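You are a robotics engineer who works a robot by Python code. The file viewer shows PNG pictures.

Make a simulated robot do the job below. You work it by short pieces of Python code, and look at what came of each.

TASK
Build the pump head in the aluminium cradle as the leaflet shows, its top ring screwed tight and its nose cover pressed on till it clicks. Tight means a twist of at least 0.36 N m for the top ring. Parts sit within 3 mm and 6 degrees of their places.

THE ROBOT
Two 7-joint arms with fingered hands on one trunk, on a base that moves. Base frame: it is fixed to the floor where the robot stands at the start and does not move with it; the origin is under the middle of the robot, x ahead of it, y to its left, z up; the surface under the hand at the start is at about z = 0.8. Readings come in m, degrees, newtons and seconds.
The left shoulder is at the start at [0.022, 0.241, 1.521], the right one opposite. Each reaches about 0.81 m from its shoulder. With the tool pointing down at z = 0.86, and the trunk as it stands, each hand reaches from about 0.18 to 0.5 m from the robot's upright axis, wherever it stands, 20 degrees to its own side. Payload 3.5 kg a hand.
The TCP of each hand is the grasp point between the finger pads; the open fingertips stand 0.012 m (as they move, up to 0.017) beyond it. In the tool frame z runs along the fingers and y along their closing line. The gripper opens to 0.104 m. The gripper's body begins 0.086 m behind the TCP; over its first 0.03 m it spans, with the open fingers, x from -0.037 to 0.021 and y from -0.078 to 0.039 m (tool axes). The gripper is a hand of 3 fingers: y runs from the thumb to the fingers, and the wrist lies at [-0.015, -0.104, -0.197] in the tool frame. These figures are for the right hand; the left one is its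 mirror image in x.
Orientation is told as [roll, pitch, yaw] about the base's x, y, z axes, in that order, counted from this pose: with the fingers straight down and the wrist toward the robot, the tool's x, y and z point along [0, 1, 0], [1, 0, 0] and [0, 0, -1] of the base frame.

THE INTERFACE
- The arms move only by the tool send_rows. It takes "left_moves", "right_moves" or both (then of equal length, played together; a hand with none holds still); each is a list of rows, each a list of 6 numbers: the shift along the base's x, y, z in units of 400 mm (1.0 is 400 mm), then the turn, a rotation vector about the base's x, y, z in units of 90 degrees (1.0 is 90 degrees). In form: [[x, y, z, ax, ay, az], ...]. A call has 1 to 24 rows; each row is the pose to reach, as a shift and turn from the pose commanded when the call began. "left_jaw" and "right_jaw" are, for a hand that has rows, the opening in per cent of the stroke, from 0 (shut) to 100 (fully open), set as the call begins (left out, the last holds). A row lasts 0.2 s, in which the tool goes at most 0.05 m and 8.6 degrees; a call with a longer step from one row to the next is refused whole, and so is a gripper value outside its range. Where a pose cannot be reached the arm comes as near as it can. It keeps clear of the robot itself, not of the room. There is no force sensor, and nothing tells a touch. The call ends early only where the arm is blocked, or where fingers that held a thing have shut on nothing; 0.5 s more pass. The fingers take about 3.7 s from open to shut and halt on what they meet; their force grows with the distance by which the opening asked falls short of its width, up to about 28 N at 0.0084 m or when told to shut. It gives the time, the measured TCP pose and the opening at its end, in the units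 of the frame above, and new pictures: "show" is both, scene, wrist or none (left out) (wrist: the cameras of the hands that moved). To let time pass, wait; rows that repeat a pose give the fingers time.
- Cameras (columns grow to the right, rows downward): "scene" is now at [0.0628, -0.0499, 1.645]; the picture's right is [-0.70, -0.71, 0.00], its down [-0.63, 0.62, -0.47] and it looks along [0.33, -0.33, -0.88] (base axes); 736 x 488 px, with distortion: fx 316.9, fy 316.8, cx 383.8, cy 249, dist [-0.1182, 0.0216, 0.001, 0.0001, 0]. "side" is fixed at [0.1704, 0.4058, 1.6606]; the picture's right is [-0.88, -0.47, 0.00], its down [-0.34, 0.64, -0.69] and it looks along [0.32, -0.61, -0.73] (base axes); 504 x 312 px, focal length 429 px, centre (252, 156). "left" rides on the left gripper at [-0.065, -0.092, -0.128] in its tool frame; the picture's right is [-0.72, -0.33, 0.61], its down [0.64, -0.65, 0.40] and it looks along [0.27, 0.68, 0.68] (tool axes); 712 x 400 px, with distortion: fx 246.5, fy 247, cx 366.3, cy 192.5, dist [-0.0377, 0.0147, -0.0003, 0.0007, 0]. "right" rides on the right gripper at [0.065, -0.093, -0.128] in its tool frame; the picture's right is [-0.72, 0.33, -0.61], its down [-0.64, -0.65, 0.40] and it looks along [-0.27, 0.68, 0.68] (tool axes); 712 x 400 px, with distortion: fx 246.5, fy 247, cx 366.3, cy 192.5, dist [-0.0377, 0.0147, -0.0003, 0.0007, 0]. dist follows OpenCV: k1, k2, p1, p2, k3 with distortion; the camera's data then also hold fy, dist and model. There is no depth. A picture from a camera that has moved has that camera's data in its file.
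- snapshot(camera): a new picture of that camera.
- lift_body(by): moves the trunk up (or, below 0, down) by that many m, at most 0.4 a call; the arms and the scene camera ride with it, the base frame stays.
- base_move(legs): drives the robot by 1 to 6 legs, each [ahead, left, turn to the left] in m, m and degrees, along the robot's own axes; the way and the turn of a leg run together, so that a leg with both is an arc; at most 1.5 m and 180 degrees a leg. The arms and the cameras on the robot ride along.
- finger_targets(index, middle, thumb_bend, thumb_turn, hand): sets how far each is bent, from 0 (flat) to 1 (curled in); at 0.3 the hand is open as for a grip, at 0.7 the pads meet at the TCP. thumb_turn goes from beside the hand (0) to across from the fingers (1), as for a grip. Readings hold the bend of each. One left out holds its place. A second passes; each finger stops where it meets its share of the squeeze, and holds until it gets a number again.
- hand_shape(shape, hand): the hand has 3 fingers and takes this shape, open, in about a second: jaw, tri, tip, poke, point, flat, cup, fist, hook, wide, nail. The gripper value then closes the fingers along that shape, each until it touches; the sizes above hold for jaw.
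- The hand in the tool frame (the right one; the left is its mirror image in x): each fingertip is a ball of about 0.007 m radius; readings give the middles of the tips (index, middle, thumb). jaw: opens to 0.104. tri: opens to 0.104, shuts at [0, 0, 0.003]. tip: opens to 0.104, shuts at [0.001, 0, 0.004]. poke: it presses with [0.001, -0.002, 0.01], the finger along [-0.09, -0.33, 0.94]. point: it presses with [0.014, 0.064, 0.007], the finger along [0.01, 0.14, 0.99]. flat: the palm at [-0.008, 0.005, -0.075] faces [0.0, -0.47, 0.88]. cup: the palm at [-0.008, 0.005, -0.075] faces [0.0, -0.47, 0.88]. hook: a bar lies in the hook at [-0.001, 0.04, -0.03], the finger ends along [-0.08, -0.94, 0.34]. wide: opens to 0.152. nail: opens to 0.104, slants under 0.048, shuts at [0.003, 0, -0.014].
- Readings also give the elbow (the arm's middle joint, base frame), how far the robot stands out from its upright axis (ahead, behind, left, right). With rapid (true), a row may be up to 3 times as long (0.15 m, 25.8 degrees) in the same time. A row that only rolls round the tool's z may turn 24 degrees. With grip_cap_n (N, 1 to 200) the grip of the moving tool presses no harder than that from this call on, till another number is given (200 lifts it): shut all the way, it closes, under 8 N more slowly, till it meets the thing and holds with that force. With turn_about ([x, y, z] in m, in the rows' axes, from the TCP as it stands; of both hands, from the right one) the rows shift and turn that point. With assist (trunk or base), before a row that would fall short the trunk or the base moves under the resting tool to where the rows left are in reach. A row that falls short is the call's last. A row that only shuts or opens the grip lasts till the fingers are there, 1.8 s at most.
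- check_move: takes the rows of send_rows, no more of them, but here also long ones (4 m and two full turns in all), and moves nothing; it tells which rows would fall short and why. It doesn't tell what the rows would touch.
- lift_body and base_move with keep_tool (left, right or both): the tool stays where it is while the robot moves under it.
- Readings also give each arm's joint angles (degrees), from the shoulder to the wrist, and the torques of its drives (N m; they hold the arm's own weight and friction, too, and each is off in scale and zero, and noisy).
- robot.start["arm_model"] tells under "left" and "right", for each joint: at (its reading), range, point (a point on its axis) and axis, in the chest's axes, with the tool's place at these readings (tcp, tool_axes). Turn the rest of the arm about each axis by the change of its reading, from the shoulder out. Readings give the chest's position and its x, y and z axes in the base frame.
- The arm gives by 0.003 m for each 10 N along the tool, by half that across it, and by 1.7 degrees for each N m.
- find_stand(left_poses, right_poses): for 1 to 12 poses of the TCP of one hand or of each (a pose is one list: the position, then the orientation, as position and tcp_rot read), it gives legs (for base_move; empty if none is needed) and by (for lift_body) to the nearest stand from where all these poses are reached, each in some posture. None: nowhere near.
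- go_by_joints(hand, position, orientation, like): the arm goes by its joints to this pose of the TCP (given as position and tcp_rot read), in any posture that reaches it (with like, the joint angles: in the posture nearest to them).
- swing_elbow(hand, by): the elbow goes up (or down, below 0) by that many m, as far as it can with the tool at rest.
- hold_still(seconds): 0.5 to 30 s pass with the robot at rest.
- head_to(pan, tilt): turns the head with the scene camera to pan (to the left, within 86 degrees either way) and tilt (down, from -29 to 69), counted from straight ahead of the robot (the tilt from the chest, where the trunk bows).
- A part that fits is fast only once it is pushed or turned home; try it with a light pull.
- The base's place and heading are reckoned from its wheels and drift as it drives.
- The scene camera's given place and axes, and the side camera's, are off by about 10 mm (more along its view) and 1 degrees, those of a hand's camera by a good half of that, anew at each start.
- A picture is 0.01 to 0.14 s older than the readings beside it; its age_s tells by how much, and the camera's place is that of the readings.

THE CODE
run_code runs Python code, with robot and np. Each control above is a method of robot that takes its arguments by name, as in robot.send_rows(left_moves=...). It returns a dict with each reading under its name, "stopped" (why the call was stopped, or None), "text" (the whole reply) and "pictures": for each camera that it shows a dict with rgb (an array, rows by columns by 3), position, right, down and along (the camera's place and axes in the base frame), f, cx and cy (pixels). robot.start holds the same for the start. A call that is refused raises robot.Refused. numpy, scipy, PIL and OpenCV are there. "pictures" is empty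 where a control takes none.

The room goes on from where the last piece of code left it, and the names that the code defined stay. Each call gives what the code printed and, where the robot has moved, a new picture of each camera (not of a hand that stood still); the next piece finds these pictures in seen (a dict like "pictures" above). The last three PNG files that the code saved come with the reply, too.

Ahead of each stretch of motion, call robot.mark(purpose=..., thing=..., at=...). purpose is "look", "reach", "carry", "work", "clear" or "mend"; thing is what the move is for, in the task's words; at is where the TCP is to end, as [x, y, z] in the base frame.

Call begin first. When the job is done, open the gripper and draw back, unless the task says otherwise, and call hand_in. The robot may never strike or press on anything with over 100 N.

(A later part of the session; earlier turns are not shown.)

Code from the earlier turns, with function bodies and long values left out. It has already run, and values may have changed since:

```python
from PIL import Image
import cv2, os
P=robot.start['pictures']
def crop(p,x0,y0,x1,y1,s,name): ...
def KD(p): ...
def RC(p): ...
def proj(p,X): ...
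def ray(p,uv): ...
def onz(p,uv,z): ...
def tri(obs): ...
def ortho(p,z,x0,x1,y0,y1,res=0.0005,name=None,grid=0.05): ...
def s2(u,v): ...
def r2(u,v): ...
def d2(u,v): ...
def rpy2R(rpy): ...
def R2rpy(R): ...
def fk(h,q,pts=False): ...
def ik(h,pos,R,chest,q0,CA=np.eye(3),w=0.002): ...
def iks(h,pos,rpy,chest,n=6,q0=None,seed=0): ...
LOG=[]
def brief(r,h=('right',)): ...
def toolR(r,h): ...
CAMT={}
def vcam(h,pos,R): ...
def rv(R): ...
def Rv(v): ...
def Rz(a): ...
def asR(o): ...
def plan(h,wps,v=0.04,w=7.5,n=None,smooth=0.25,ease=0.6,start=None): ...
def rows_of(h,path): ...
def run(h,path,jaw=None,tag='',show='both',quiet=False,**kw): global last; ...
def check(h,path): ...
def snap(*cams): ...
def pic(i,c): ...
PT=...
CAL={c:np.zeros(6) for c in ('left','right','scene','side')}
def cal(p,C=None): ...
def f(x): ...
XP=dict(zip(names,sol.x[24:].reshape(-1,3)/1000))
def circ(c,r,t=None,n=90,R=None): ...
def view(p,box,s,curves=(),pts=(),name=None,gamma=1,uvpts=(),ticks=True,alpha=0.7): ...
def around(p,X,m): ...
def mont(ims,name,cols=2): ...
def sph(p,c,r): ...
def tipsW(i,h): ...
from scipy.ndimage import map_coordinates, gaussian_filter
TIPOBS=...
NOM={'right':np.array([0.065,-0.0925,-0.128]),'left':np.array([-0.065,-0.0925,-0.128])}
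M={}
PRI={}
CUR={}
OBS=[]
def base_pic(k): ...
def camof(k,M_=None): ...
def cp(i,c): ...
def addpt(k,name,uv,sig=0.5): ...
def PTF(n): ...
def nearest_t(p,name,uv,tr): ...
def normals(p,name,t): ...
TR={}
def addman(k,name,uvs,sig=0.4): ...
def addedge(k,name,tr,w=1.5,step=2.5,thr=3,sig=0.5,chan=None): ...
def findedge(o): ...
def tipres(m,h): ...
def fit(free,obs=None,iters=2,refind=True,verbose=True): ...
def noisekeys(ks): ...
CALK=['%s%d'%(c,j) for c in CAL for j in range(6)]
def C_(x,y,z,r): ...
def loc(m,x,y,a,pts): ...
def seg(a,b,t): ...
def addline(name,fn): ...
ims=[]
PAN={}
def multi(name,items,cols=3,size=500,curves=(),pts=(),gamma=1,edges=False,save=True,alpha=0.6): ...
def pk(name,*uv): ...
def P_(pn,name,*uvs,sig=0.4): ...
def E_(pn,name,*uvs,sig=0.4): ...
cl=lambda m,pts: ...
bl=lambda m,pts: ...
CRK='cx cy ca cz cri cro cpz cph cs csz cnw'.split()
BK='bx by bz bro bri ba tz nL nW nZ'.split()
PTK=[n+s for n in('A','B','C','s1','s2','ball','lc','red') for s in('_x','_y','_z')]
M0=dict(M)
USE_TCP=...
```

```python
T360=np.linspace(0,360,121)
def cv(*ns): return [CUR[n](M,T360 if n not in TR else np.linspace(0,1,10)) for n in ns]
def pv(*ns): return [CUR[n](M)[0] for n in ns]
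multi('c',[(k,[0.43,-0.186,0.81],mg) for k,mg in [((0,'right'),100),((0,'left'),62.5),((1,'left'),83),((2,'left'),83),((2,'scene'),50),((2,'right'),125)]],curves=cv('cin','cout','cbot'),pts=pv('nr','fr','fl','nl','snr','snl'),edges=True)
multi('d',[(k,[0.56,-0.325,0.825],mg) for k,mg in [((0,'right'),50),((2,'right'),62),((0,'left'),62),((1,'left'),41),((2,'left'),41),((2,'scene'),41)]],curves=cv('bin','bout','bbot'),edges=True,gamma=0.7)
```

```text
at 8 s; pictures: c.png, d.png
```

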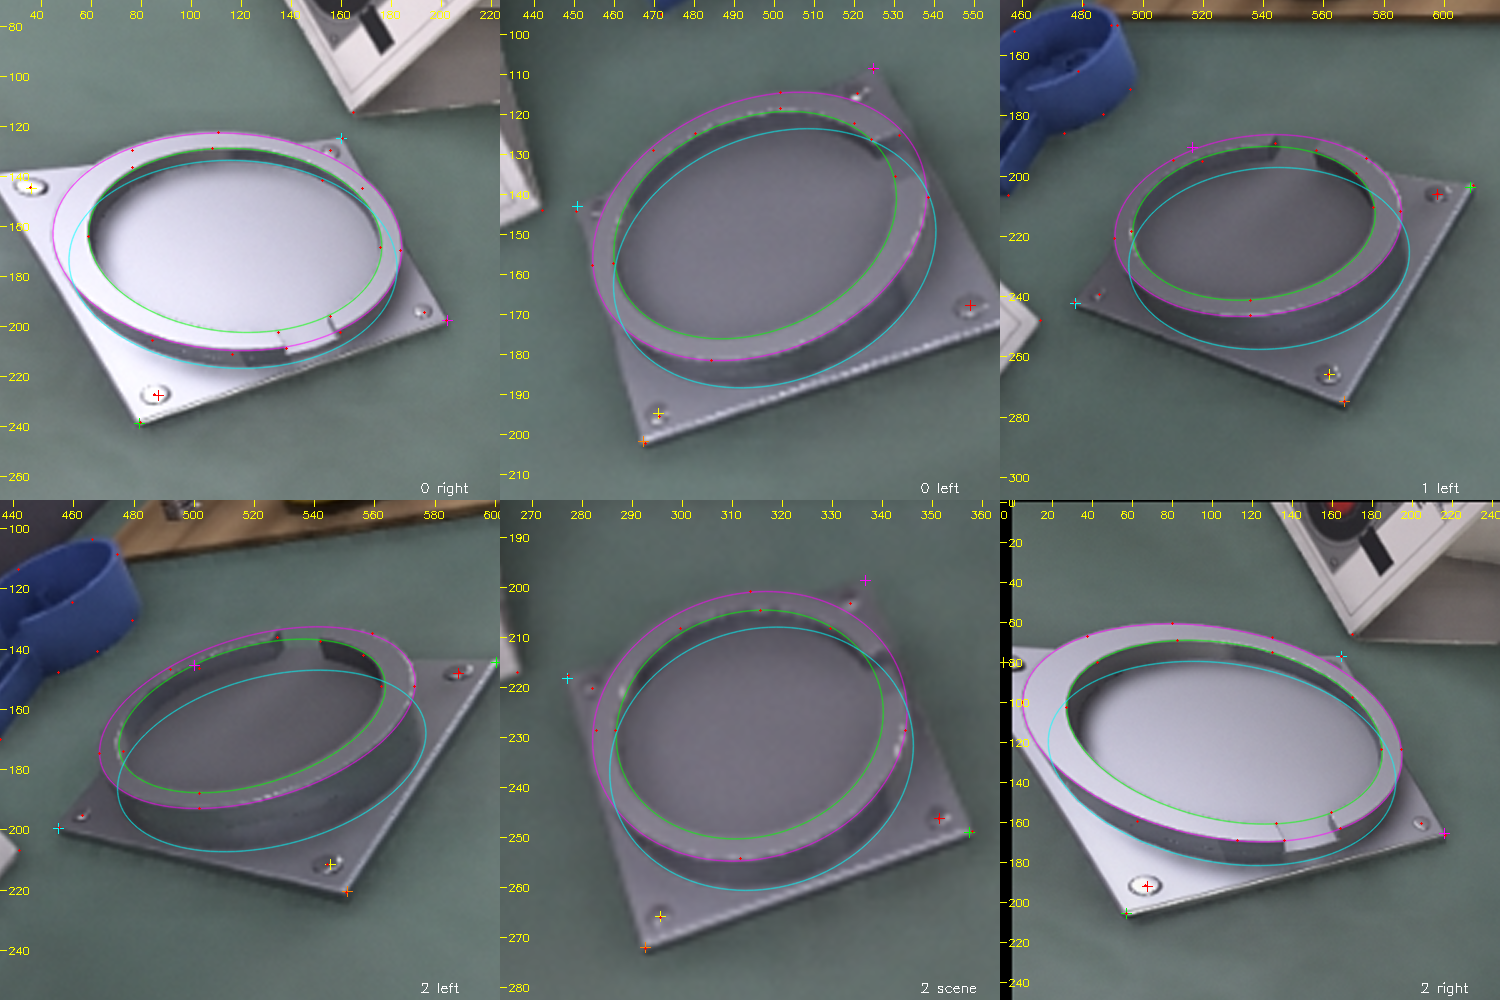

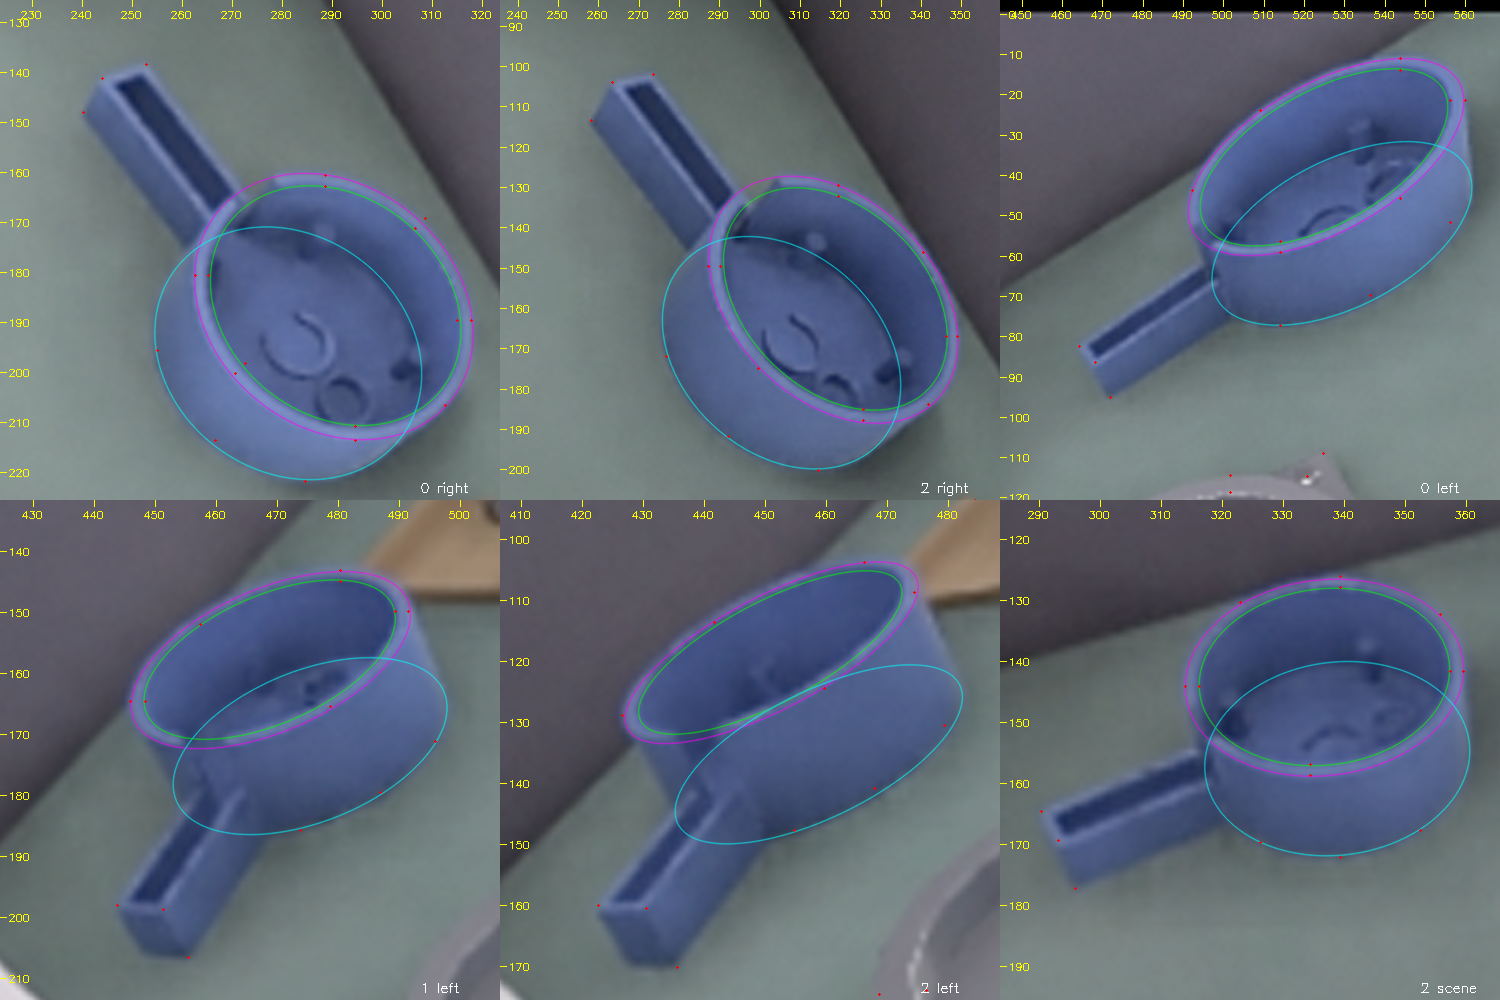

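```python
def azc(k,X):
    d=np.array(X)[:2]-camof(k)['position'][:2]; return np.degrees(np.arctan2(d[1],d[0]))
def cen(name): return CUR[name](M,np.array([0,180.])).mean(0)
def far(k,name,a=80,b=None,**kw):
    z=azc(k,cen(name)); return addedge(k,name,(z-a,z+(a if b is None else b)),**kw)
def near(k,name,a=80,b=None,**kw):
    z=azc(k,cen(name))+180; return addedge(k,name,(z-a,z+(a if b is None else b)),**kw)
OBS[:]=[o for o in OBS if o['type']!='man']
KS=[(0,'right'),(2,'right'),(0,'left'),(1,'left'),(2,'left'),(2,'scene')]
M['cfz']=820
for k in KS:
    far(k,'cin',70,w=1.2); near(k,'cout',70,w=1.2); far(k,'cout',80,w=1.2); far(k,'bout',85,w=1.5); near(k,'bbot',55,80,w=1.5,sig=0.8); near(k,'bin',70,w=1.2)
E_('r2','cfl',(133,285),(200,190),(360,151),(520,175),(680,262))
E_('a','cfl',(340,652),(375,668),(1345,170),(1368,190))
CRK.append('cfz')
fit(CALK+CRK+BK+PTK+noisekeys(PT),iters=3)
multi('a',[((0,'right'),[0.385,-0.435,0.815],50),((2,'right'),[0.385,-0.435,0.815],62.5),((1,'left'),[0.385,-0.435,0.815],41.67),((2,'left'),[0.385,-0.435,0.815],41.67),((2,'scene'),[0.385,-0.435,0.815],31.25),((2,'side'),[0.385,-0.435,0.815],25)],gamma=0.9)
multi('b',[((2,'right'),[0.29,-0.39,0.815],41.67),((1,'left'),[0.27,-0.43,0.815],35.7),((2,'left'),[0.27,-0.43,0.815],35.7),((2,'scene'),[0.27,-0.43,0.815],35.7),((2,'side'),[0.27,-0.43,0.815],25),((2,'scene'),[0.27,-0.59,0.815],41.67)],gamma=0.9)
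multi('c',[((2,'right'),[0.49,-0.475,0.815],25),((1,'left'),[0.47,-0.51,0.815],31.25),((2,'left'),[0.47,-0.51,0.815],31.25),((2,'scene'),[0.47,-0.51,0.815],35.7),((2,'right'),[0.4,-0.65,0.815],35.7),((1,'left'),[0.51,0.02,0.81],31.25)],gamma=0.7)
```

```text
left0=-1.08(0.65) left1=-2.62(0.62) left2=-3.80(1.18) left3=-0.15(0.13) left4=0.21(0.12) left5=-0.77(0.11) right0=-4.64(0.60) right1=1.92(0.57) right2=0.81(1.03) right3=-0.37(0.13) right4=-0.25(0.12) right5=0.60(0.12) scene0=-2.17(2.53) scene1=1.36(2.22) scene2=29.19(2.06) scene3=0.27(0.20) scene4=-0.68(0.22) scene5=-0.43(0.21) side0=-0.12(5.03) side1=-3.86(4.86) side2=12.11(4.19) side3=-0.06(0.25) side4=-0.04(0.26) side5=-0.31(0.25) cx=429.83(0.76) cy=-188.31(0.53) ca=-112.88(0.16) cz=830.39(0.90) cri=50.45(0.12) cro=59.76(0.13) cpz=805.52(0.97) cph=63.80(0.17) cs=54.86(0.15) csz=807.17(0.96) cnw=10.91(0.16) cfz=818.54(0.97) bx=556.38(0.94) by=-358.08(0.74) bz=843.64(0.99) bro=49.58(0.19) bri=46.11(0.18) ba=74.87(0.24) tz=799.85(1.07) nL=110.10(0.33) nW=9.03(0.26) nZ=823.43(1.05) A_x=556.05(2.15) A_y=-450.57(1.78) A_z=803.55(2.55) B_x=262.81(0.85) B_y=-326.06(0.84) B_z=803.05(1.51) C_x=436.72(2.85) C_y=-718.83(6.61) C_z=812.33(5.92) s1_x=269.13(0.86) s1_y=-339.89(0.87) s1_z=806.38(1.36) s2_x=433.48(3.46) s2_y=-709.02(8.79) s2_z=808.38(7.92) ball_x=363.35(1.13) ball_y=-522.77(1.58) ball_z=813.81(1.81) lc_x=532.27(1.05) lc_y=-143.40(0.78) lc_z=803.40(1.26) red_x=580.11(1.21) red_y=-86.18(0.90) red_z=842.05(1.24)
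0ri:cin n49 -0.00/0.10 | 0ri:cout n56 0.00/0.10 | 0ri:cout n61 -0.00/0.10 | 0ri:bout n28 -0.00/0.00 | 0ri:bbot n27 -0.00/0.10 | 0ri:bin n27 -0.00/0.10 | 2ri:cin n64 0.10/0.20 | 2ri:cout n71 0.10/0.10 | 2ri:cout n77 -0.00/0.10 | 2ri:bout n33 0.01/0.10 | 2ri:bbot n30 0.05/0.10 | 2ri:bin n31 0.00/0.10 | 0le:cin n31 0.11/0.11 | 0le:cout n41 -0.01/0.10 | 0le:cout n38 -0.10/0.20 | 0le:bout n35 0.01/0.09 | 0le:bbot n29 0.09/0.10 | 0le:bin n30 -0.10/0.10 | 1le:cin n31 0.10/0.20 | 1le:cout n44 -0.00/0.10 | 1le:cout n38 -0.10/0.20 | 1le:bout n14 0.01/0.11 | 1le:bbot n16 -0.15/0.15 | 1le:bin n19 0.10/0.11 | 2le:cin n31 0.20/0.20 | 2le:cout n48 -0.00/0.10 | 2le:cout n32 -0.40/0.40 | 2le:bout n17 -0.00/0.10 | 2le:bbot n17 -0.20/0.20 | 2le:bin n20 -0.09/0.09 | 2sc:cin n25 0.10/0.10 | 2sc:cout n31 0.00/0.10 | 2sc:cout n31 -0.10/0.10 | 2sc:bout n15 -0.10/0.10 | 2sc:bbot n19 -0.00/0.10 | 2sc:bin n19 0.10/0.10 | 2ri:cfl n5 0.26/0.36 | 2le:cfl n2 -0.35/0.53 | 1le:cfl n2 -1.17/1.17
at 8 s; pictures: a.png, b.png, c.png
```

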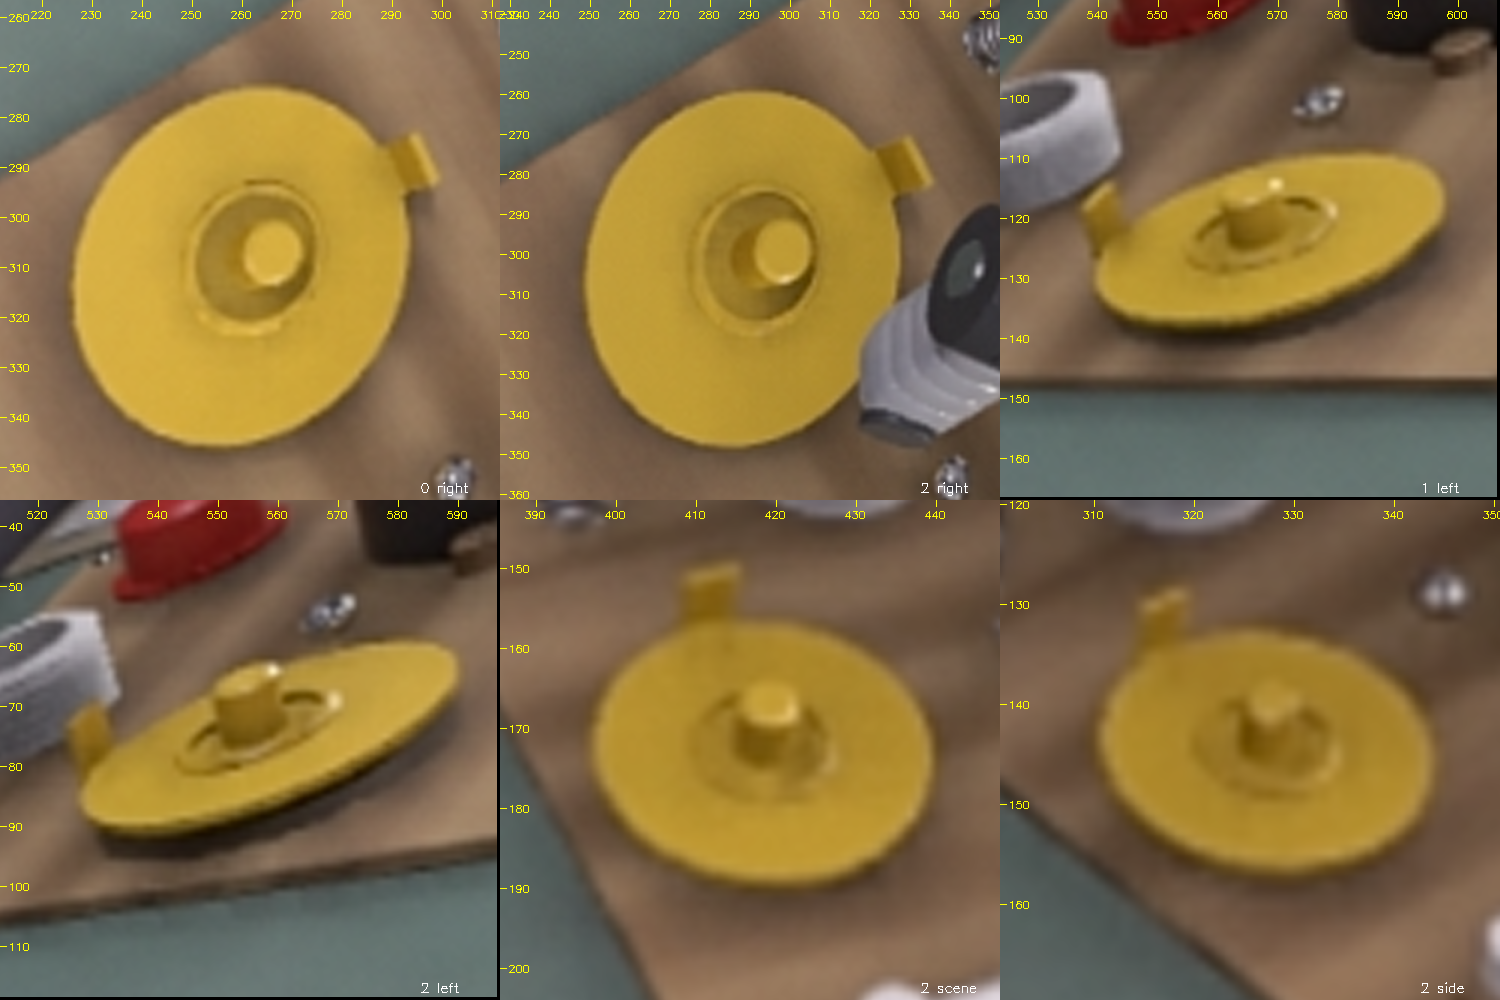

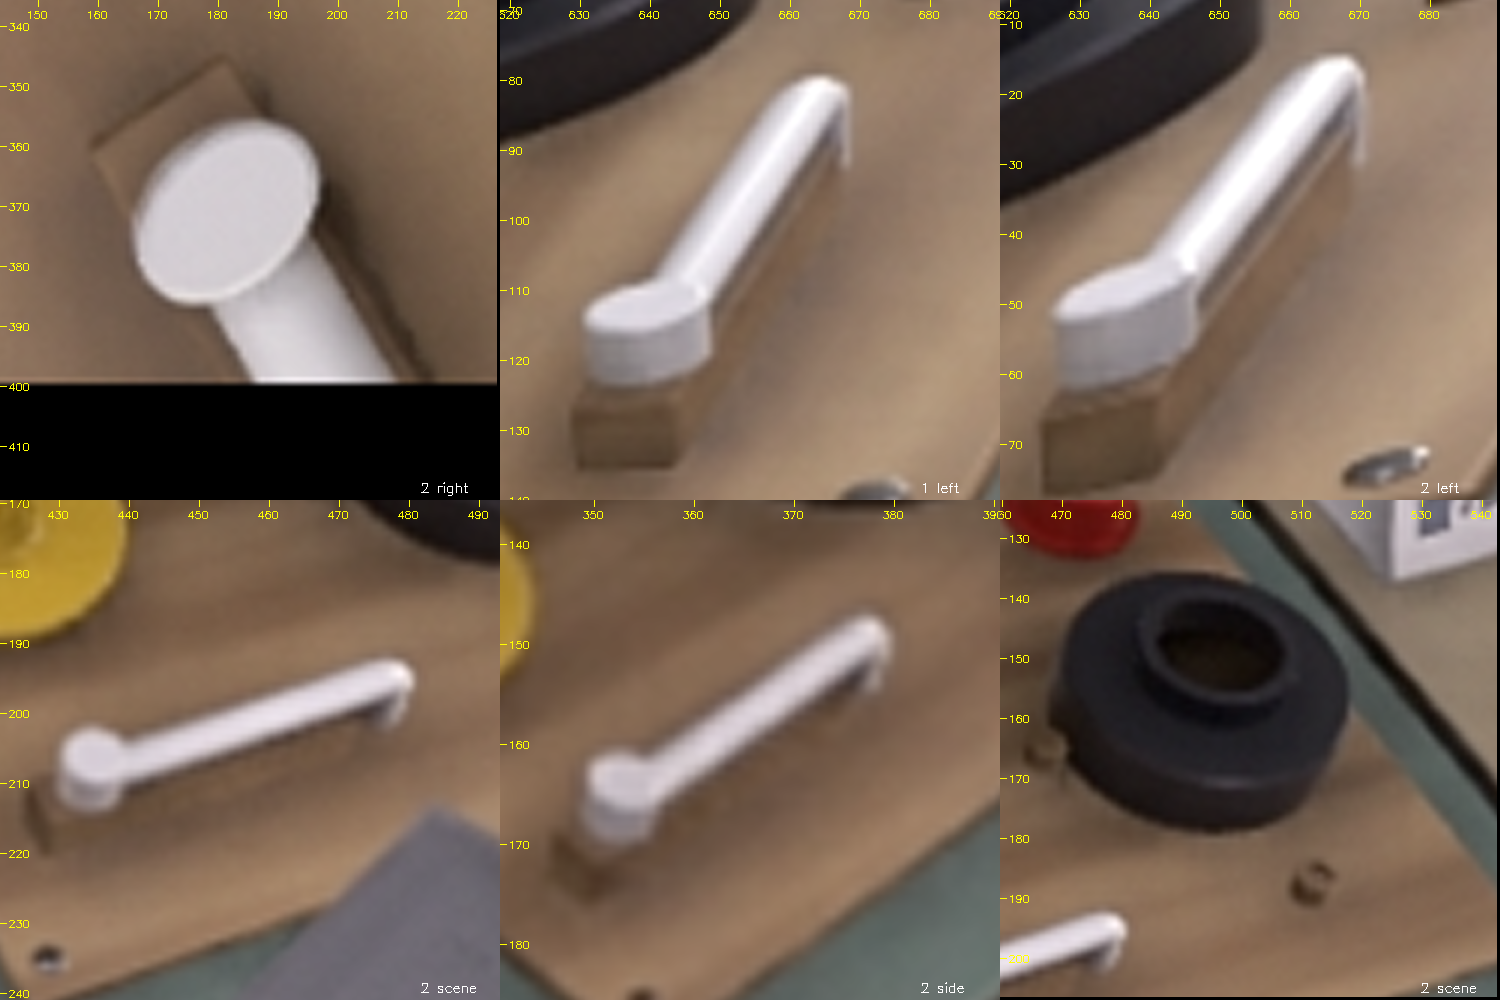

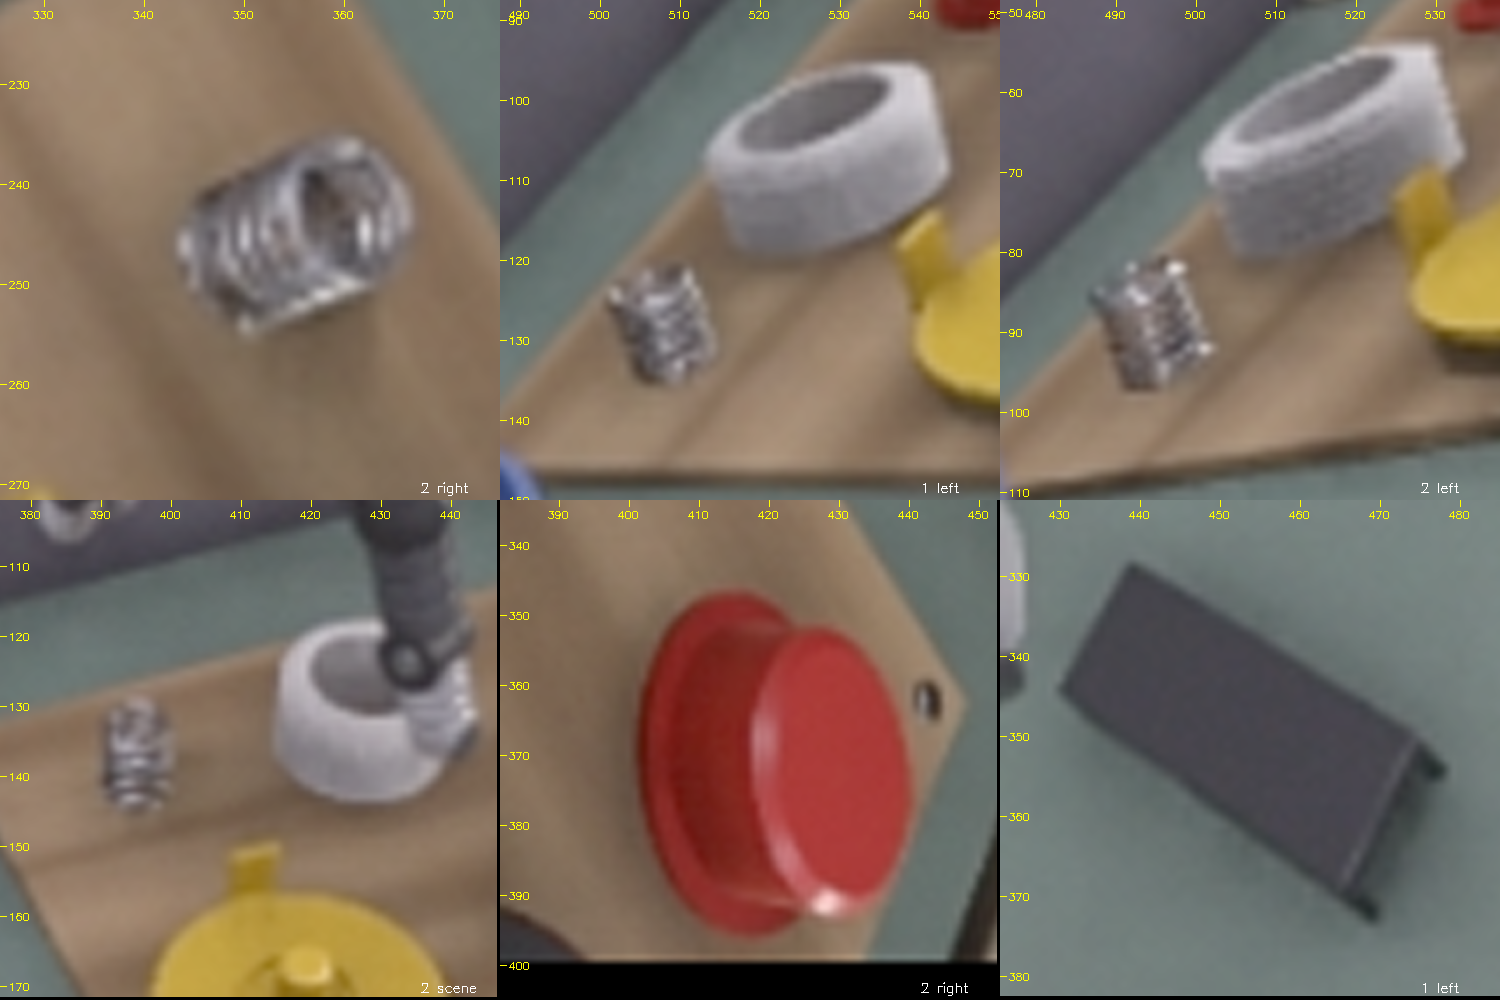

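```python
M.update(yx=386,yy=-436,yz=812,yr=45,ypz=828,ypr=7,ya=-30,ytr=48,ytz=828,ytw=6,ywz=814,ywr=16,
 hx=294,hy=-382,hz=830,hr=10,ta=-113,tL=100,tcz=825,
 sx=493,sy=-476,sz=830,sr=10,dz=804, wx=452,wy=-550,wz=828,wri=18,wro=27, rx=400,ry=-655,rz=828,rr=23,rfr=29,rfz=806,
 gx=285,gy=-595,gz=830,gr=55,gcz=840,gcr=30,gci=24)
CUR.update(ydisc=C_('yx','yy','yz','yr'),ypost=C_('yx','yy','ypz','ypr'),ywell=C_('yx','yy','ywz','ywr'),head=C_('hx','hy','hz','hr'),stop=C_('sx','sy','sz','sr'),sbot=C_('sx','sy','dz','sr'),
 win=C_('wx','wy','wz','wri'),wout=C_('wx','wy','wz','wro'),wbot=C_('wx','wy','dz','wro'),rtop=C_('rx','ry','rz','rr'),rfl=C_('rx','ry','rfz','rfr'),
 gtop=C_('gx','gy','gz','gr'),gbot=C_('gx','gy','dz','gr'),gco=C_('gx','gy','gcz','gcr'),gci=C_('gx','gy','gcz','gci'))
CUR['ytl']=lambda m,t=None: loc(m,'yx','yy','ya',[[m['ytr'],m['ytw'],m['ytz']]]); CUR['ytr']=lambda m,t=None: loc(m,'yx','yy','ya',[[m['ytr'],-m['ytw'],m['ytz']]])
CUR['tend']=lambda m,t=None: loc(m,'hx','hy','ta',[[m['tL'],0,m['tcz']]])
E_('a','ydisc',(73,285),(140,135),(265,86),(408,240),(340,397),(220,446),(586,280),(650,135),(755,90),(900,250),(728,446),(1096,290),(1200,195),(1370,153),(1444,205),(1200,321),(80,795),(400,641),(458,675),(140,825),(592,745),(760,622),(933,760),(780,885),(1099,738),(1250,630),(1433,760),(1280,872))
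E_('a','ypost',(243,255),(275,222),(302,250),(270,286),(754,252),(785,218),(811,250),(780,284),(745,703),(770,682),(797,703),(772,724),(217,690),(245,668),(280,672),(250,694),(1222,200),(1250,178),(1283,188))
E_('a','ywell',(195,265),(260,194),(316,250),(250,321),(706,260),(765,191),(813,250),(755,318),(305,692),(1300,198))
P_('a','ytl',(417,133),(909,136),(1082,204),(68,718),(680,572),(1139,600)); P_('a','ytr',(438,180),(932,182),(1113,182),(102,701),(738,564),(1186,587))
E_('b','head',(135,245),(180,165),(265,123),(320,190),(275,268),(190,304),(585,320),(640,287),(705,297),(640,331),(1056,312),(1120,269),(1190,272),(1120,313),(61,755),(92,727),(123,755),(92,782),(587,776),(620,750),(653,776))
P_('b','tend',(824,100),(1336,82),(396,679),(871,638),sig=0.8)
E_('c','stop',(342,135),(412,210),(370,285),(287,200),(608,293),(690,268),(1092,298),(1182,260),(138,696)); E_('c','sbot',(177,248),(248,335),(660,385),(715,350),(1140,392),(1212,348),(135,813))
E_('c','win',(739,138),(800,88),(865,73),(890,88),(830,139),(1234,137),(1300,82),(1375,55),(1395,63),(1320,120),(310,675),(350,636),(370,715)); E_('c','wout',(706,155),(790,80),(900,62),(1202,162),(1300,70),(1425,44),(282,670),(350,621)); E_('c','wbot',(770,255),(860,235),(945,175),(1260,258),(1350,230),(1460,155),(300,775),(365,801),(420,785))
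E_('c','rtop',(815,627),(890,690),(912,790),(845,914),(760,760)); E_('c','rfl',(735,592),(660,670),(638,760),(680,890),(750,937)); E_('a','rfl',(130,597),(200,573),(275,518),(1130,44),(1200,27)); E_('b','rfl',(1080,557),(1130,530))
E_('b','gtop',(1063,670),(1110,594),(1200,571),(1300,610),(1348,690),(1220,783)); E_('b','gbot',(1120,805),(1210,832),(1290,806)); E_('b','gco',(1139,640),(1215,583),(1299,650),(1220,704)); E_('b','gci',(1155,640),(1215,598),(1284,650),(1220,691))
PAN['l1']=([((1,'left'),490,30,6)],1,2000)
E_('l1','gtop',(543,285),(600,220),(930,118),(993,145),(800,268),(620,312)); E_('l1','gbot',(600,378),(800,340),(960,258)); E_('l1','gco',(630,220),(720,155),(870,145),(760,212)); E_('l1','gci',(648,210),(740,153),(845,145),(750,203))
E_('l1','rtop',(318,298),(370,255),(430,241),(452,257)); E_('l1','rfl',(313,357),(340,368),(430,343),(481,302))
PK='yx yy yz yr ypz ypr ya ytr ytz ytw ywz ywr hx hy hz hr ta tL tcz sx sy sz sr dz wx wy wz wri wro rx ry rz rr rfr rfz gx gy gz gr gcz gcr gci'.split()
fit(PK,iters=3,verbose=False)
for k in [(0,'right'),(2,'right'),(1,'left'),(2,'left'),(2,'scene'),(2,'side')]:
    addedge(k,'ydisc',(0,360),w=1.2,step=4)
for n in 'ABC': CUR[n]=lambda m,t=None,n=n: np.array([[m[n+'_x'],m[n+'_y'],m['dz']]])/1000
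PTK=[k for k in PTK if k not in('A_z','B_z','C_z')]
fit(CALK+CRK+BK+PTK+PK+noisekeys(PT),iters=2)
```

```text
left0=-0.96(0.64) left1=-2.92(0.60) left2=-4.06(1.17) left3=-0.08(0.12) left4=0.25(0.12) left5=-0.72(0.10) right0=-4.66(0.58) right1=2.06(0.55) right2=0.83(1.02) right3=-0.41(0.12) right4=-0.25(0.11) right5=0.59(0.11) scene0=-1.39(2.13) scene1=1.42(1.88) scene2=29.18(1.77) scene3=0.26(0.18) scene4=-0.62(0.19) scene5=-0.47(0.20) side0=0.59(4.59) side1=-6.65(4.39) side2=11.37(3.48) side3=0.08(0.23) side4=-0.01(0.24) side5=-0.31(0.20) cx=429.82(0.74) cy=-188.30(0.52) ca=-112.83(0.15) cz=830.53(0.85) cri=50.44(0.12) cro=59.75(0.13) cpz=805.67(0.92) cph=63.81(0.16) cs=54.85(0.14) csz=807.33(0.91) cnw=10.92(0.15) cfz=818.66(0.92) bx=556.57(0.90) by=-358.03(0.73) bz=843.57(0.91) bro=49.60(0.18) bri=46.14(0.18) ba=74.88(0.23) tz=799.76(1.00) nL=110.14(0.32) nW=9.05(0.26) nZ=823.33(0.99) A_x=554.13(1.44) A_y=-449.19(1.28) B_x=263.31(0.82) B_y=-326.17(0.83) C_x=438.78(1.67) C_y=-724.12(1.99) s1_x=269.27(0.85) s1_y=-339.84(0.86) s1_z=806.77(1.32) s2_x=434.14(3.45) s2_y=-710.45(8.72) s2_z=806.84(7.86) ball_x=363.52(1.11) ball_y=-522.80(1.51) ball_z=813.62(1.71) lc_x=532.28(1.03) lc_y=-143.32(0.78) lc_z=803.42(1.22) red_x=580.13(1.19) red_y=-86.10(0.89) red_z=842.13(1.21) yx=383.34(0.87) yy=-435.18(0.80) yz=819.78(1.01) yr=45.28(0.12) ypz=835.82(1.04) ypr=8.05(0.16) ya=-28.88(0.38) ytr=47.64(0.43) ytz=839.55(1.13) ytw=7.53(0.23) ywz=823.06(1.12) ywr=16.02(0.20) hx=293.70(0.82) hy=-380.55(0.80) hz=839.48(1.00) hr=9.18(0.11) ta=-113.95(0.48) tL=99.11(2.33) tcz=827.97(1.82) sx=492.15(1.08) sy=-476.28(1.00) sz=834.80(1.23) sr=11.10(0.24) dz=806.87(1.17) wx=453.38(1.14) wy=-547.33(1.48) wz=836.50(1.23) wri=20.01(0.36) wro=28.24(0.44) rx=400.00(1.29) ry=-650.94(1.86) rz=835.32(1.50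) rr=22.71(0.30) rfr=28.98(0.31) rfz=810.87(1.48) gx=298.49(1.15) gy=-591.72(1.52) gz=832.48(1.28) gr=53.74(0.34) gcz=846.79(1.27) gcr=29.57(0.45) gci=23.52(0.33)
0ri:cin n49 -0.00/0.10 | 0ri:cout n56 0.00/0.10 | 0ri:cout n61 -0.00/0.10 | 0ri:bout n28 0.00/0.09 | 0ri:bbot n27 0.00/0.10 | 0ri:bin n27 -0.00/0.10 | 2ri:cin n64 0.10/0.20 | 2ri:cout n71 0.01/0.11 | 2ri:cout n77 0.00/0.10 | 2ri:bout n33 0.01/0.10 | 2ri:bbot n30 0.00/0.10 | 2ri:bin n31 -0.10/0.10 | 0le:cin n31 0.10/0.10 | 0le:cout n41 -0.00/0.10 | 0le:cout n39 -0.10/0.10 | 0le:bout n35 0.00/0.10 | 0le:bbot n29 0.10/0.10 | 0le:bin n30 -0.01/0.05 | 1le:cin n31 0.10/0.20 | 1le:cout n44 -0.01/0.11 | 1le:cout n38 -0.15/0.20 | 1le:bout n14 -0.05/0.10 | 1le:bbot n16 -0.11/0.15 | 1le:bin n19 0.19/0.19 | 2le:cin n32 0.19/0.19 | 2le:cout n48 0.00/0.10 | 2le:cout n34 -0.31/0.40 | 2le:bout n17 -0.01/0.09 | 2le:bbot n17 -0.20/0.20 | 2le:bin n20 -0.05/0.10 | 2sc:cin n25 0.10/0.20 | 2sc:cout n31 0.00/0.11 | 2sc:cout n31 -0.10/0.20 | 2sc:bout n17 -0.09/0.10 | 2sc:bbot n19 -0.00/0.11 | 2sc:bin n19 0.09/0.11 | 2ri:cfl n5 0.30/0.39 | 2le:cfl n2 -0.34/0.53 | 1le:cfl n2 -1.21/1.21 | 0ri:ydisc n6 -0.16/0.19 | 2ri:ydisc n5 0.02/0.23 | 1le:ydisc n5 0.02/0.16 | 2le:ydisc n4 -0.00/0.07 | 2sc:ydisc n4 -0.14/0.14 | 2si:ydisc n4 -0.19/0.19 | 0ri:ypost n4 0.17/0.29 | 2ri:ypost n4 -0.06/0.15 | 2sc:ypost n4 0.42/0.42 | 2le:ypost n4 -0.21/0.21 | 1le:ypost n3 -0.37/0.47 | 0ri:ywell n4 -0.16/0.19 | 2ri:ywell n4 0.22/0.42 | 2le:ywell n1 0.09/0.09 | 1le:ywell n1 -0.20/0.20 | 2ri:head n6 -0.00/0.15 | 1le:head n4 0.12/0.13 | 2le:head n4 0.05/0.21 | 2sc:head n4 -0.04/0.32 | 2si:head n3 -0.34/0.46 | 2ri:stop n4 0.06/0.11 | 1le:stop n2 0.06/0.06 | 2le:stop n2 -0.33/0.34 | 2sc:stop n1 -0.47/0.47 | 2ri:sbot n2 0.07/0.12 | 1le:sbot n2 0.09/0.24 | 2le:sbot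 n2 -0.21/0.21 | 2sc:sbot n1 -0.34/0.34 | 1le:win n5 -0.07/0.13 | 2le:win n5 -0.03/0.16 | 2sc:win n3 -0.04/0.09 | 1le:wout n3 -0.10/0.14 | 2le:wout n3 -0.43/0.43 | 2sc:wout n2 0.04/0.50 | 1le:wbot n3 -0.06/0.07 | 2le:wbot n3 0.23/0.25 | 2sc:wbot n3 0.17/0.17 | 2ri:rtop n5 0.03/0.14 | 2ri:rfl n5 0.08/0.32 | 2le:rfl n3 0.39/0.39 | 1le:rfl n2 -0.04/0.25 | 2sc:rfl n2 0.29/0.54 | 2sc:gtop n6 -0.19/0.27 | 2sc:gbot n3 -0.15/0.43 | 2sc:gco n4 -0.21/0.21 | 2sc:gci n4 -0.12/0.12 | 1le:gtop n6 0.03/0.09 | 1le:gbot n3 0.88/0.88 | 1le:gco n4 0.36/0.48 | 1le:gci n4 0.21/0.21 | 1le:rtop n4 0.10/0.22 | 1le:rfl n4 -0.27/0.27 | 0ri:ydisc n55 0.00/0.10 | 2ri:ydisc n63 0.00/0.10 | 1le:ydisc n35 -0.10/0.11 | 2le:ydisc n32 0.05/0.11 | 2sc:ydisc n30 -0.01/0.10 | 2si:ydisc n23 -0.01/0.09
at 8 s; pictures: none, as the robot has not moved
```

```python
bp=np.array([M['bx'],M['by'],0])/1000; cpos=np.array([M['cx'],M['cy'],0])/1000
Z=lambda z:np.array([0,0,z])
test=[(bp+Z(0.885),asR(-70)),(bp+Z(0.833),asR(-70)),(bp+Z(0.88),asR(-70)),((bp+cpos)/2+Z(0.89),asR(16)),(cpos+Z(0.88),asR(102)),(cpos+Z(0.851),asR(102))]
check('right',test)
txt=robot.check_move(right_moves=rows_of('right',test))['text']
if 'every row' in txt:
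    robot.mark(purpose='reach',thing='blue pump body',at=list(bp+Z(0.833)))
    r=robot.hand_shape(shape='wide',hand='right'); brief(r)
    run('right',plan('right',[(bp+Z(0.875),-70)]),jaw=82,tag='above body')
    snap('left')
```

```text
every row is in reach
right fingertips at the last pose, as now bent (base frame): [[0.412, -0.133, 0.848], [0.429, -0.128, 0.847], [0.442, -0.246, 0.849]]
t=9.2 stopped=None
 right pos [0.395, -0.4116, 0.9753] rot [0.1, 0.0, 0.0] w 0.151 q [-18.4, 64.7, 24.6, 127.8, 54.7, -69.0, 26.3]
   tips [[0.0058, 0.0817, -0.0144], [-0.0117, 0.0811, -0.0121], [-0.0009, -0.083, -0.0143]] bend [0.15, 0.17, 0.0, 1.0]
   tq [2.65, 12.01, 6.1, 2.54, -0.26, 0.51, -0.18]
 chest [0.0358, 0.0003, 1.2429] base [-0.0013, 0.0015, -0.1]
LOG 3 above body rows 11 cmd [ 0.5566 -0.358   0.875 ] [  0.   0. -70.] err mm [-0.6  0.   1.3]
t=11.8 stopped=None
 right pos [0.556, -0.358, 0.8763] rot [-0.1, -0.1, -70.0] w 0.1247 q [43.0, 24.9, -29.8, 80.4, -0.6, -102.3, 83.8]
   tips [[0.0058, 0.0693, -0.0023], [-0.0113, 0.0701, -0.0021], [0.0002, -0.0708, -0.0046]] bend [0.25, 0.24, 0.0, 1.0]
   tq [9.22, 4.96, 3.46, 5.36, -0.77, 0.17, -0.17]
 chest [0.0368, -0.0004, 1.24] base [-0.0013, 0.0015, -0.1]
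at 12 s; pictures: scene, right, side
```

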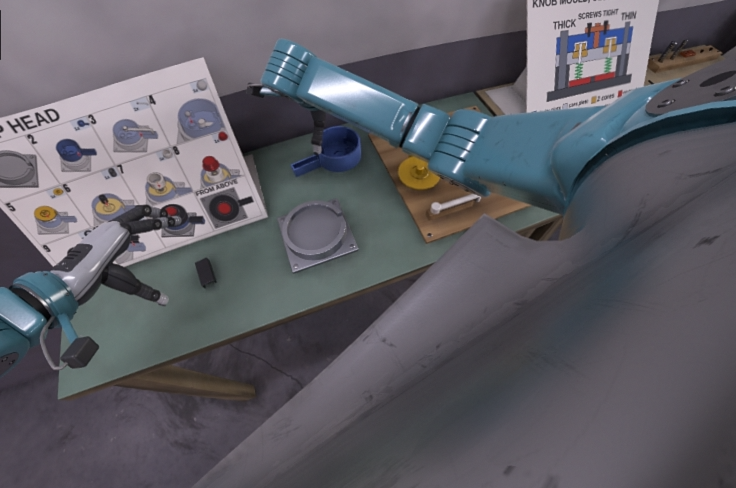

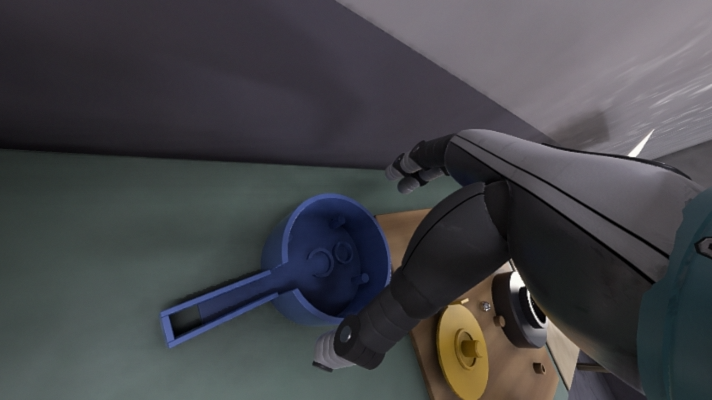

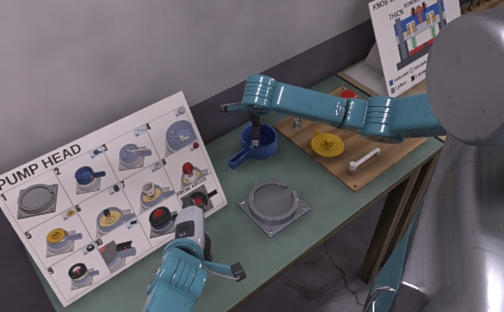

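```python
def one(name,k,box,s,curves=(),pts=(),gamma=0.7,edges=False,alpha=0.6):
    uv=[u for o in OBS if o['k']==k for u in o['uv']] if edges else ()
    view(camof(k),box,s,curves,pts,name=name+'.png',gamma=gamma,uvpts=uv,alpha=alpha); PAN[name]=([(k,int(round(box[0])),int(round(box[1])),s)],1,100000)
def camtool(i,c='right'):
    rr=LOG[i][1]; Rt=toolR(rr,c); p=pic(i,c)
    print(i,c,((Rt.T@(p['position']-np.array(rr[c+'_position']))-NOM[c])*1000).round(1),np.degrees(rv(RC(p)@Rt@CAMT[c][1].T)).round(2))
camtool(3); camtool(3,'left'); print(pic(3,'left')['position'],pic(2,'left')['position'])
one('a',(3,'right'),(150,180,520,400),4,cv('bin','bout','bbot','ydisc'),pv('ntf','ntn','ball','A'),gamma=0.55)
```

```text
3 right [ 2.5  0.4 -2. ] [-0.    0.07 -0.14]
3 left [ 0.8  0.9 -1.4] [-0.13  0.03 -0.2 ]
[0.3583 0.1058 1.0393] [0.3581 0.1058 1.0398]
at 12 s; pictures: a.png
```

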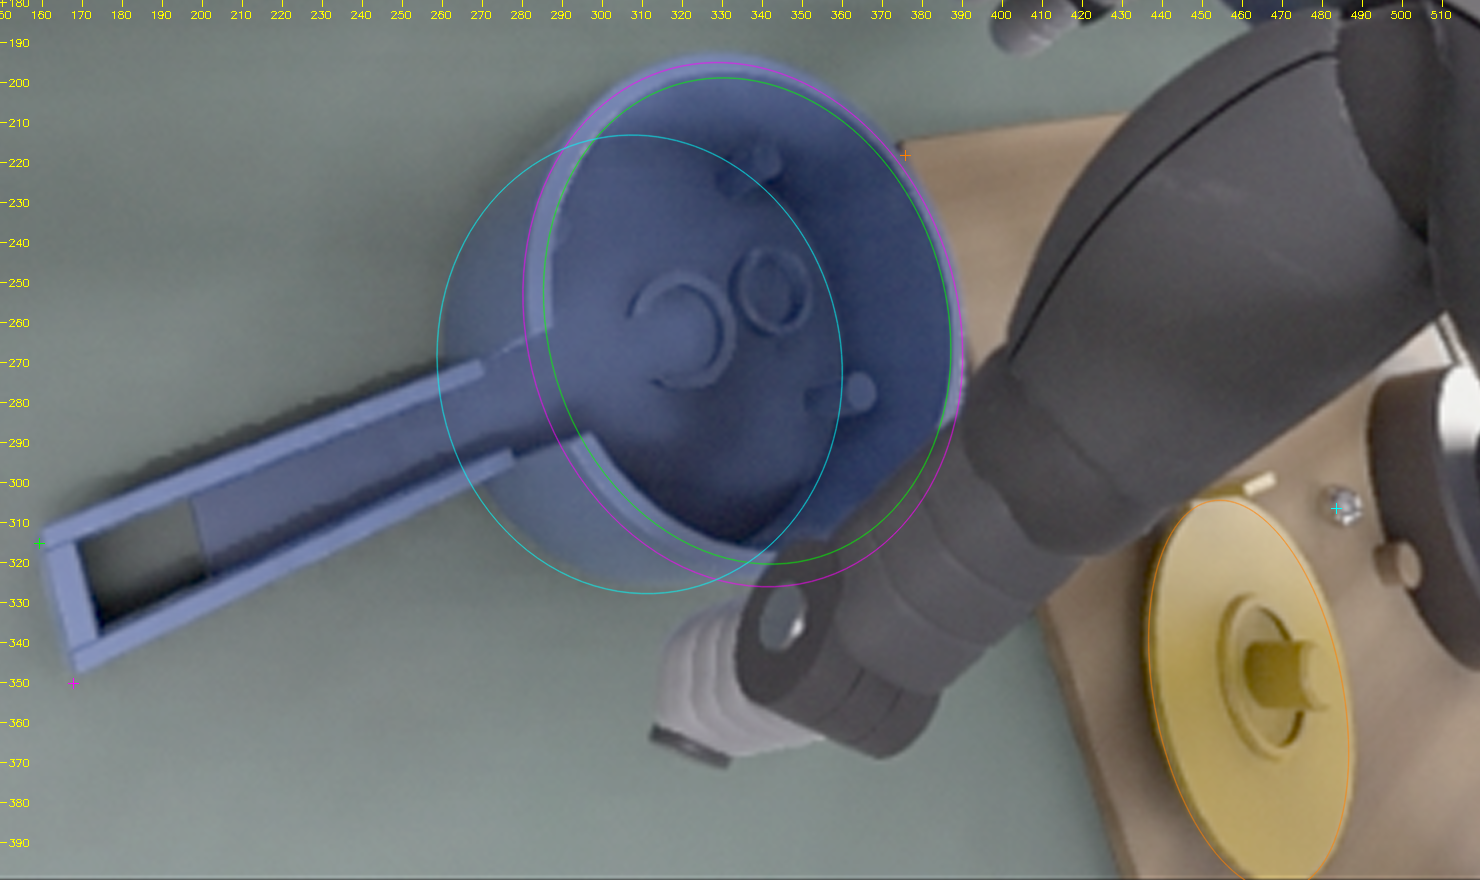

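```python
k=(3,'right'); KS=list(PT)+[(2,'side'),k]
M.update(nWi=6,nLi=107,nH=91,bfz=4,kz=7,kri=10,kro=12.5,kx=0,ky=0,ex=-24,ey=0,ez=8,eri=7.5,ero=10,pz=18,pR=40,pa=135,slw=8)
CUR['kin_']=lambda m,t: bl(m,circ([m['kx'],m['ky'],m['tz']+m['kz']],m['kri'],t)); CUR['kout']=lambda m,t: bl(m,circ([m['kx'],m['ky'],m['tz']+m['kz']],m['kro'],t))
CUR['ein']=lambda m,t: bl(m,circ([m['ex'],m['ey'],m['tz']+m['ez']],m['eri'],t)); CUR['eout']=lambda m,t: bl(m,circ([m['ex'],m['ey'],m['tz']+m['ez']],m['ero'],t))
for n,sg in (('p1',1),('p2',-1)): CUR[n]=lambda m,t=None,sg=sg: bl(m,circ([0,0,m['tz']+m['pz']],m['pR'],[sg*m['pa']]))
for n,sg,w_ in (('nol',1,'nW'),('nor',-1,'nW'),('nil',1,'nWi'),('nir',-1,'nWi')): addline(n,lambda m,sg=sg,w_=w_: bl(m,[[52,sg*m[w_],m['nZ']],[105,sg*m[w_],m['nZ']]]))
addline('nend',lambda m: bl(m,[[m['nLi'],-5,m['nZ']],[m['nLi'],5,m['nZ']]])); addline('nhole',lambda m: bl(m,[[m['nH'],-5,m['tz']+m['bfz']],[m['nH'],5,m['tz']+m['bfz']]]))
for n,sg in (('sl1',1),('sl2',-1)): CUR[n]=lambda m,t=None,sg=sg: bl(m,[[np.sqrt(m['bri']**2-m['slw']**2),sg*m['slw'],m['bz']]])
P_('a','ntf',(41,528)); P_('a','ntn',(78,672)); P_('a','ball',(1343,505)); P_('a','A',(903,141),sig=0.7); P_('a','p2',(765,162)); P_('a','p1',(860,393)); P_('a','sl2',(553,326)); P_('a','sl1',(591,432))
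P_('a','ytl',(1272,473),sig=0.7); P_('a','ytr',(1246,484),sig=1.5)
OBS.pop(); OBS.pop()
E_('a','bout',(527,280),(600,115),(725,52),(850,122),(967,350),(650,535)); E_('a','bin',(551,280),(725,74),(953,350),(660,510),(760,551))
E_('a','kout',(685,271),(735,330),(690,389),(636,296)); E_('a','kin_',(685,284),(722,330),(690,374),(648,298)); E_('a','ein',(742,285),(770,256),(804,292),(778,324)); E_('a','eout',(770,247),(812,292),(780,335))
E_('a','nor',(200,467),(470,362)); E_('a','nir',(200,492),(470,380)); E_('a','nil',(200,587),(500,452)); E_('a','nol',(200,612),(500,471)); E_('a','nend',(80,550),(97,625)); E_('a','nhole',(192,505),(210,570))
E_('a','ydisc',(1215,497),(1148,650),(1200,830),(1356,750),(1300,570))
E_('d','kout',(330,347),(315,319),(300,377),(262,355)); E_('d','ein',(340,378),(364,402),(316,400)); P_('d','p2',(412,356),(893,362),(1362,127),(1367,645))
IK_='nWi nLi nH kz kri kro kx ky ex ey ez eri ero pz pR pa slw'.split()
fit(CALK+CRK+BK+PTK+PK+IK_+noisekeys(KS),iters=2,refind=False,verbose=False)
for n in('nol','nor','nil','nir'): addedge(k,n,(0,1),w=1,step=5)
addedge(k,'bout',(-190,60),w=1.2,step=4); addedge(k,'bin',(-190,60),w=1.2,step=4); addedge(k,'ydisc',(0,360),w=1.2,step=5)
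M0=dict(M)
def shown(keys): print(' '.join('%s=%.1f'%(k,M[k]) for k in keys))
def shownoise(ks):
    for k in ks:
        if k[1]!='side': print(k,np.array([M['n%d%s%d'%(k[0],k[1],j)] for j in range(6)]).round(2))
for USE_TCP in (True,False):
    M.update(M0); print(USE_TCP); fit(CALK+CRK+BK+PTK+PK+IK_+noisekeys(KS),iters=1,verbose=False); shown(CALK[:12]+CRK+BK+IK_); shownoise(KS)
    if USE_TCP: M_T=dict(M)
```

```text
True
left0=-1.5 left1=-2.4 left2=-4.0 left3=-0.2 left4=0.1 left5=-0.8 right0=-5.1 right1=1.7 right2=-0.0 right3=-0.3 right4=-0.3 right5=0.5 cx=428.6 cy=-188.9 ca=-112.9 cz=830.2 cri=50.4 cro=59.7 cpz=805.3 cph=63.8 cs=54.9 csz=807.0 cnw=10.9 cfz=818.4 bx=555.1 by=-358.9 bz=842.7 bro=49.8 bri=45.8 ba=74.7 tz=799.5 nL=110.4 nW=9.4 nZ=822.6 nWi=6.5 nLi=107.5 nH=92.0 kz=5.3 kri=9.9 kro=12.9 kx=-0.3 ky=-0.3 ex=-25.7 ey=-0.0 ez=7.6 eri=8.2 ero=10.5 pz=18.1 pR=41.0 pa=135.9 slw=8.9
(0, 'right') [-0.    0.32  0.31  0.05 -0.04  0.14]
(2, 'right') [ 0.43 -0.39 -0.54  0.01 -0.01 -0.03]
(0, 'left') [ 0.06 -0.07 -0.06 -0.01 -0.02 -0.02]
(1, 'left') [-0.1  -0.52  0.48 -0.01 -0.    0.02]
(2, 'left') [ 0.05  0.56 -0.57 -0.    0.02 -0.06]
(2, 'scene') [-0.01 -0.    0.57  0.05 -0.06 -0.05]
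(0, 'scene') [-0.03  0.03 -0.16 -0.02  0.    0.01]
(3, 'right') [-0.39  0.32  0.08 -0.06  0.01 -0.08]
False
left0=-1.2 left1=-3.1 left2=-4.0 left3=-0.1 left4=0.2 left5=-0.6 right0=-4.8 right1=2.7 right2=0.5 right3=-0.5 right4=-0.3 right5=0.6 cx=429.7 cy=-188.7 ca=-112.8 cz=830.9 cri=50.5 cro=59.8 cpz=806.0 cph=63.8 cs=54.9 csz=807.7 cnw=10.9 cfz=819.0 bx=556.7 by=-358.4 bz=843.5 bro=49.8 bri=45.8 ba=74.8 tz=800.3 nL=110.5 nW=9.4 nZ=823.3 nWi=6.5 nLi=107.6 nH=92.1 kz=5.3 kri=10.0 kro=13.0 kx=-0.4 ky=-0.4 ex=-25.9 ey=-0.0 ez=7.8 eri=8.2 ero=10.5 pz=18.1 pR=41.0 pa=135.9 slw=8.9
(0, 'right') [ 0.36  0.13 -0.57  0.08 -0.05  0.08]
(2, 'right') [ 0.58 -0.1   0.29 -0.05 -0.02 -0.02]
(0, 'left') [-0.32 -0.62  0.08 -0.13  0.02 -0.03]
(1, 'left') [ 0.13  0.56  0.14  0.08 -0.03 -0.03]
(2, 'left') [ 0.08 -0.2  -0.37  0.03  0.03  0.01]
(2, 'scene') [-0.02 -0.02  0.58  0.04 -0.05 -0.05]
(0, 'scene') [-0.01  0.04 -0.17 -0.02 -0.    0.02]
(3, 'right') [-0.54  0.91  0.12  0.02 -0.   -0.03]
at 12 s; pictures: none, as the robot has not moved
```

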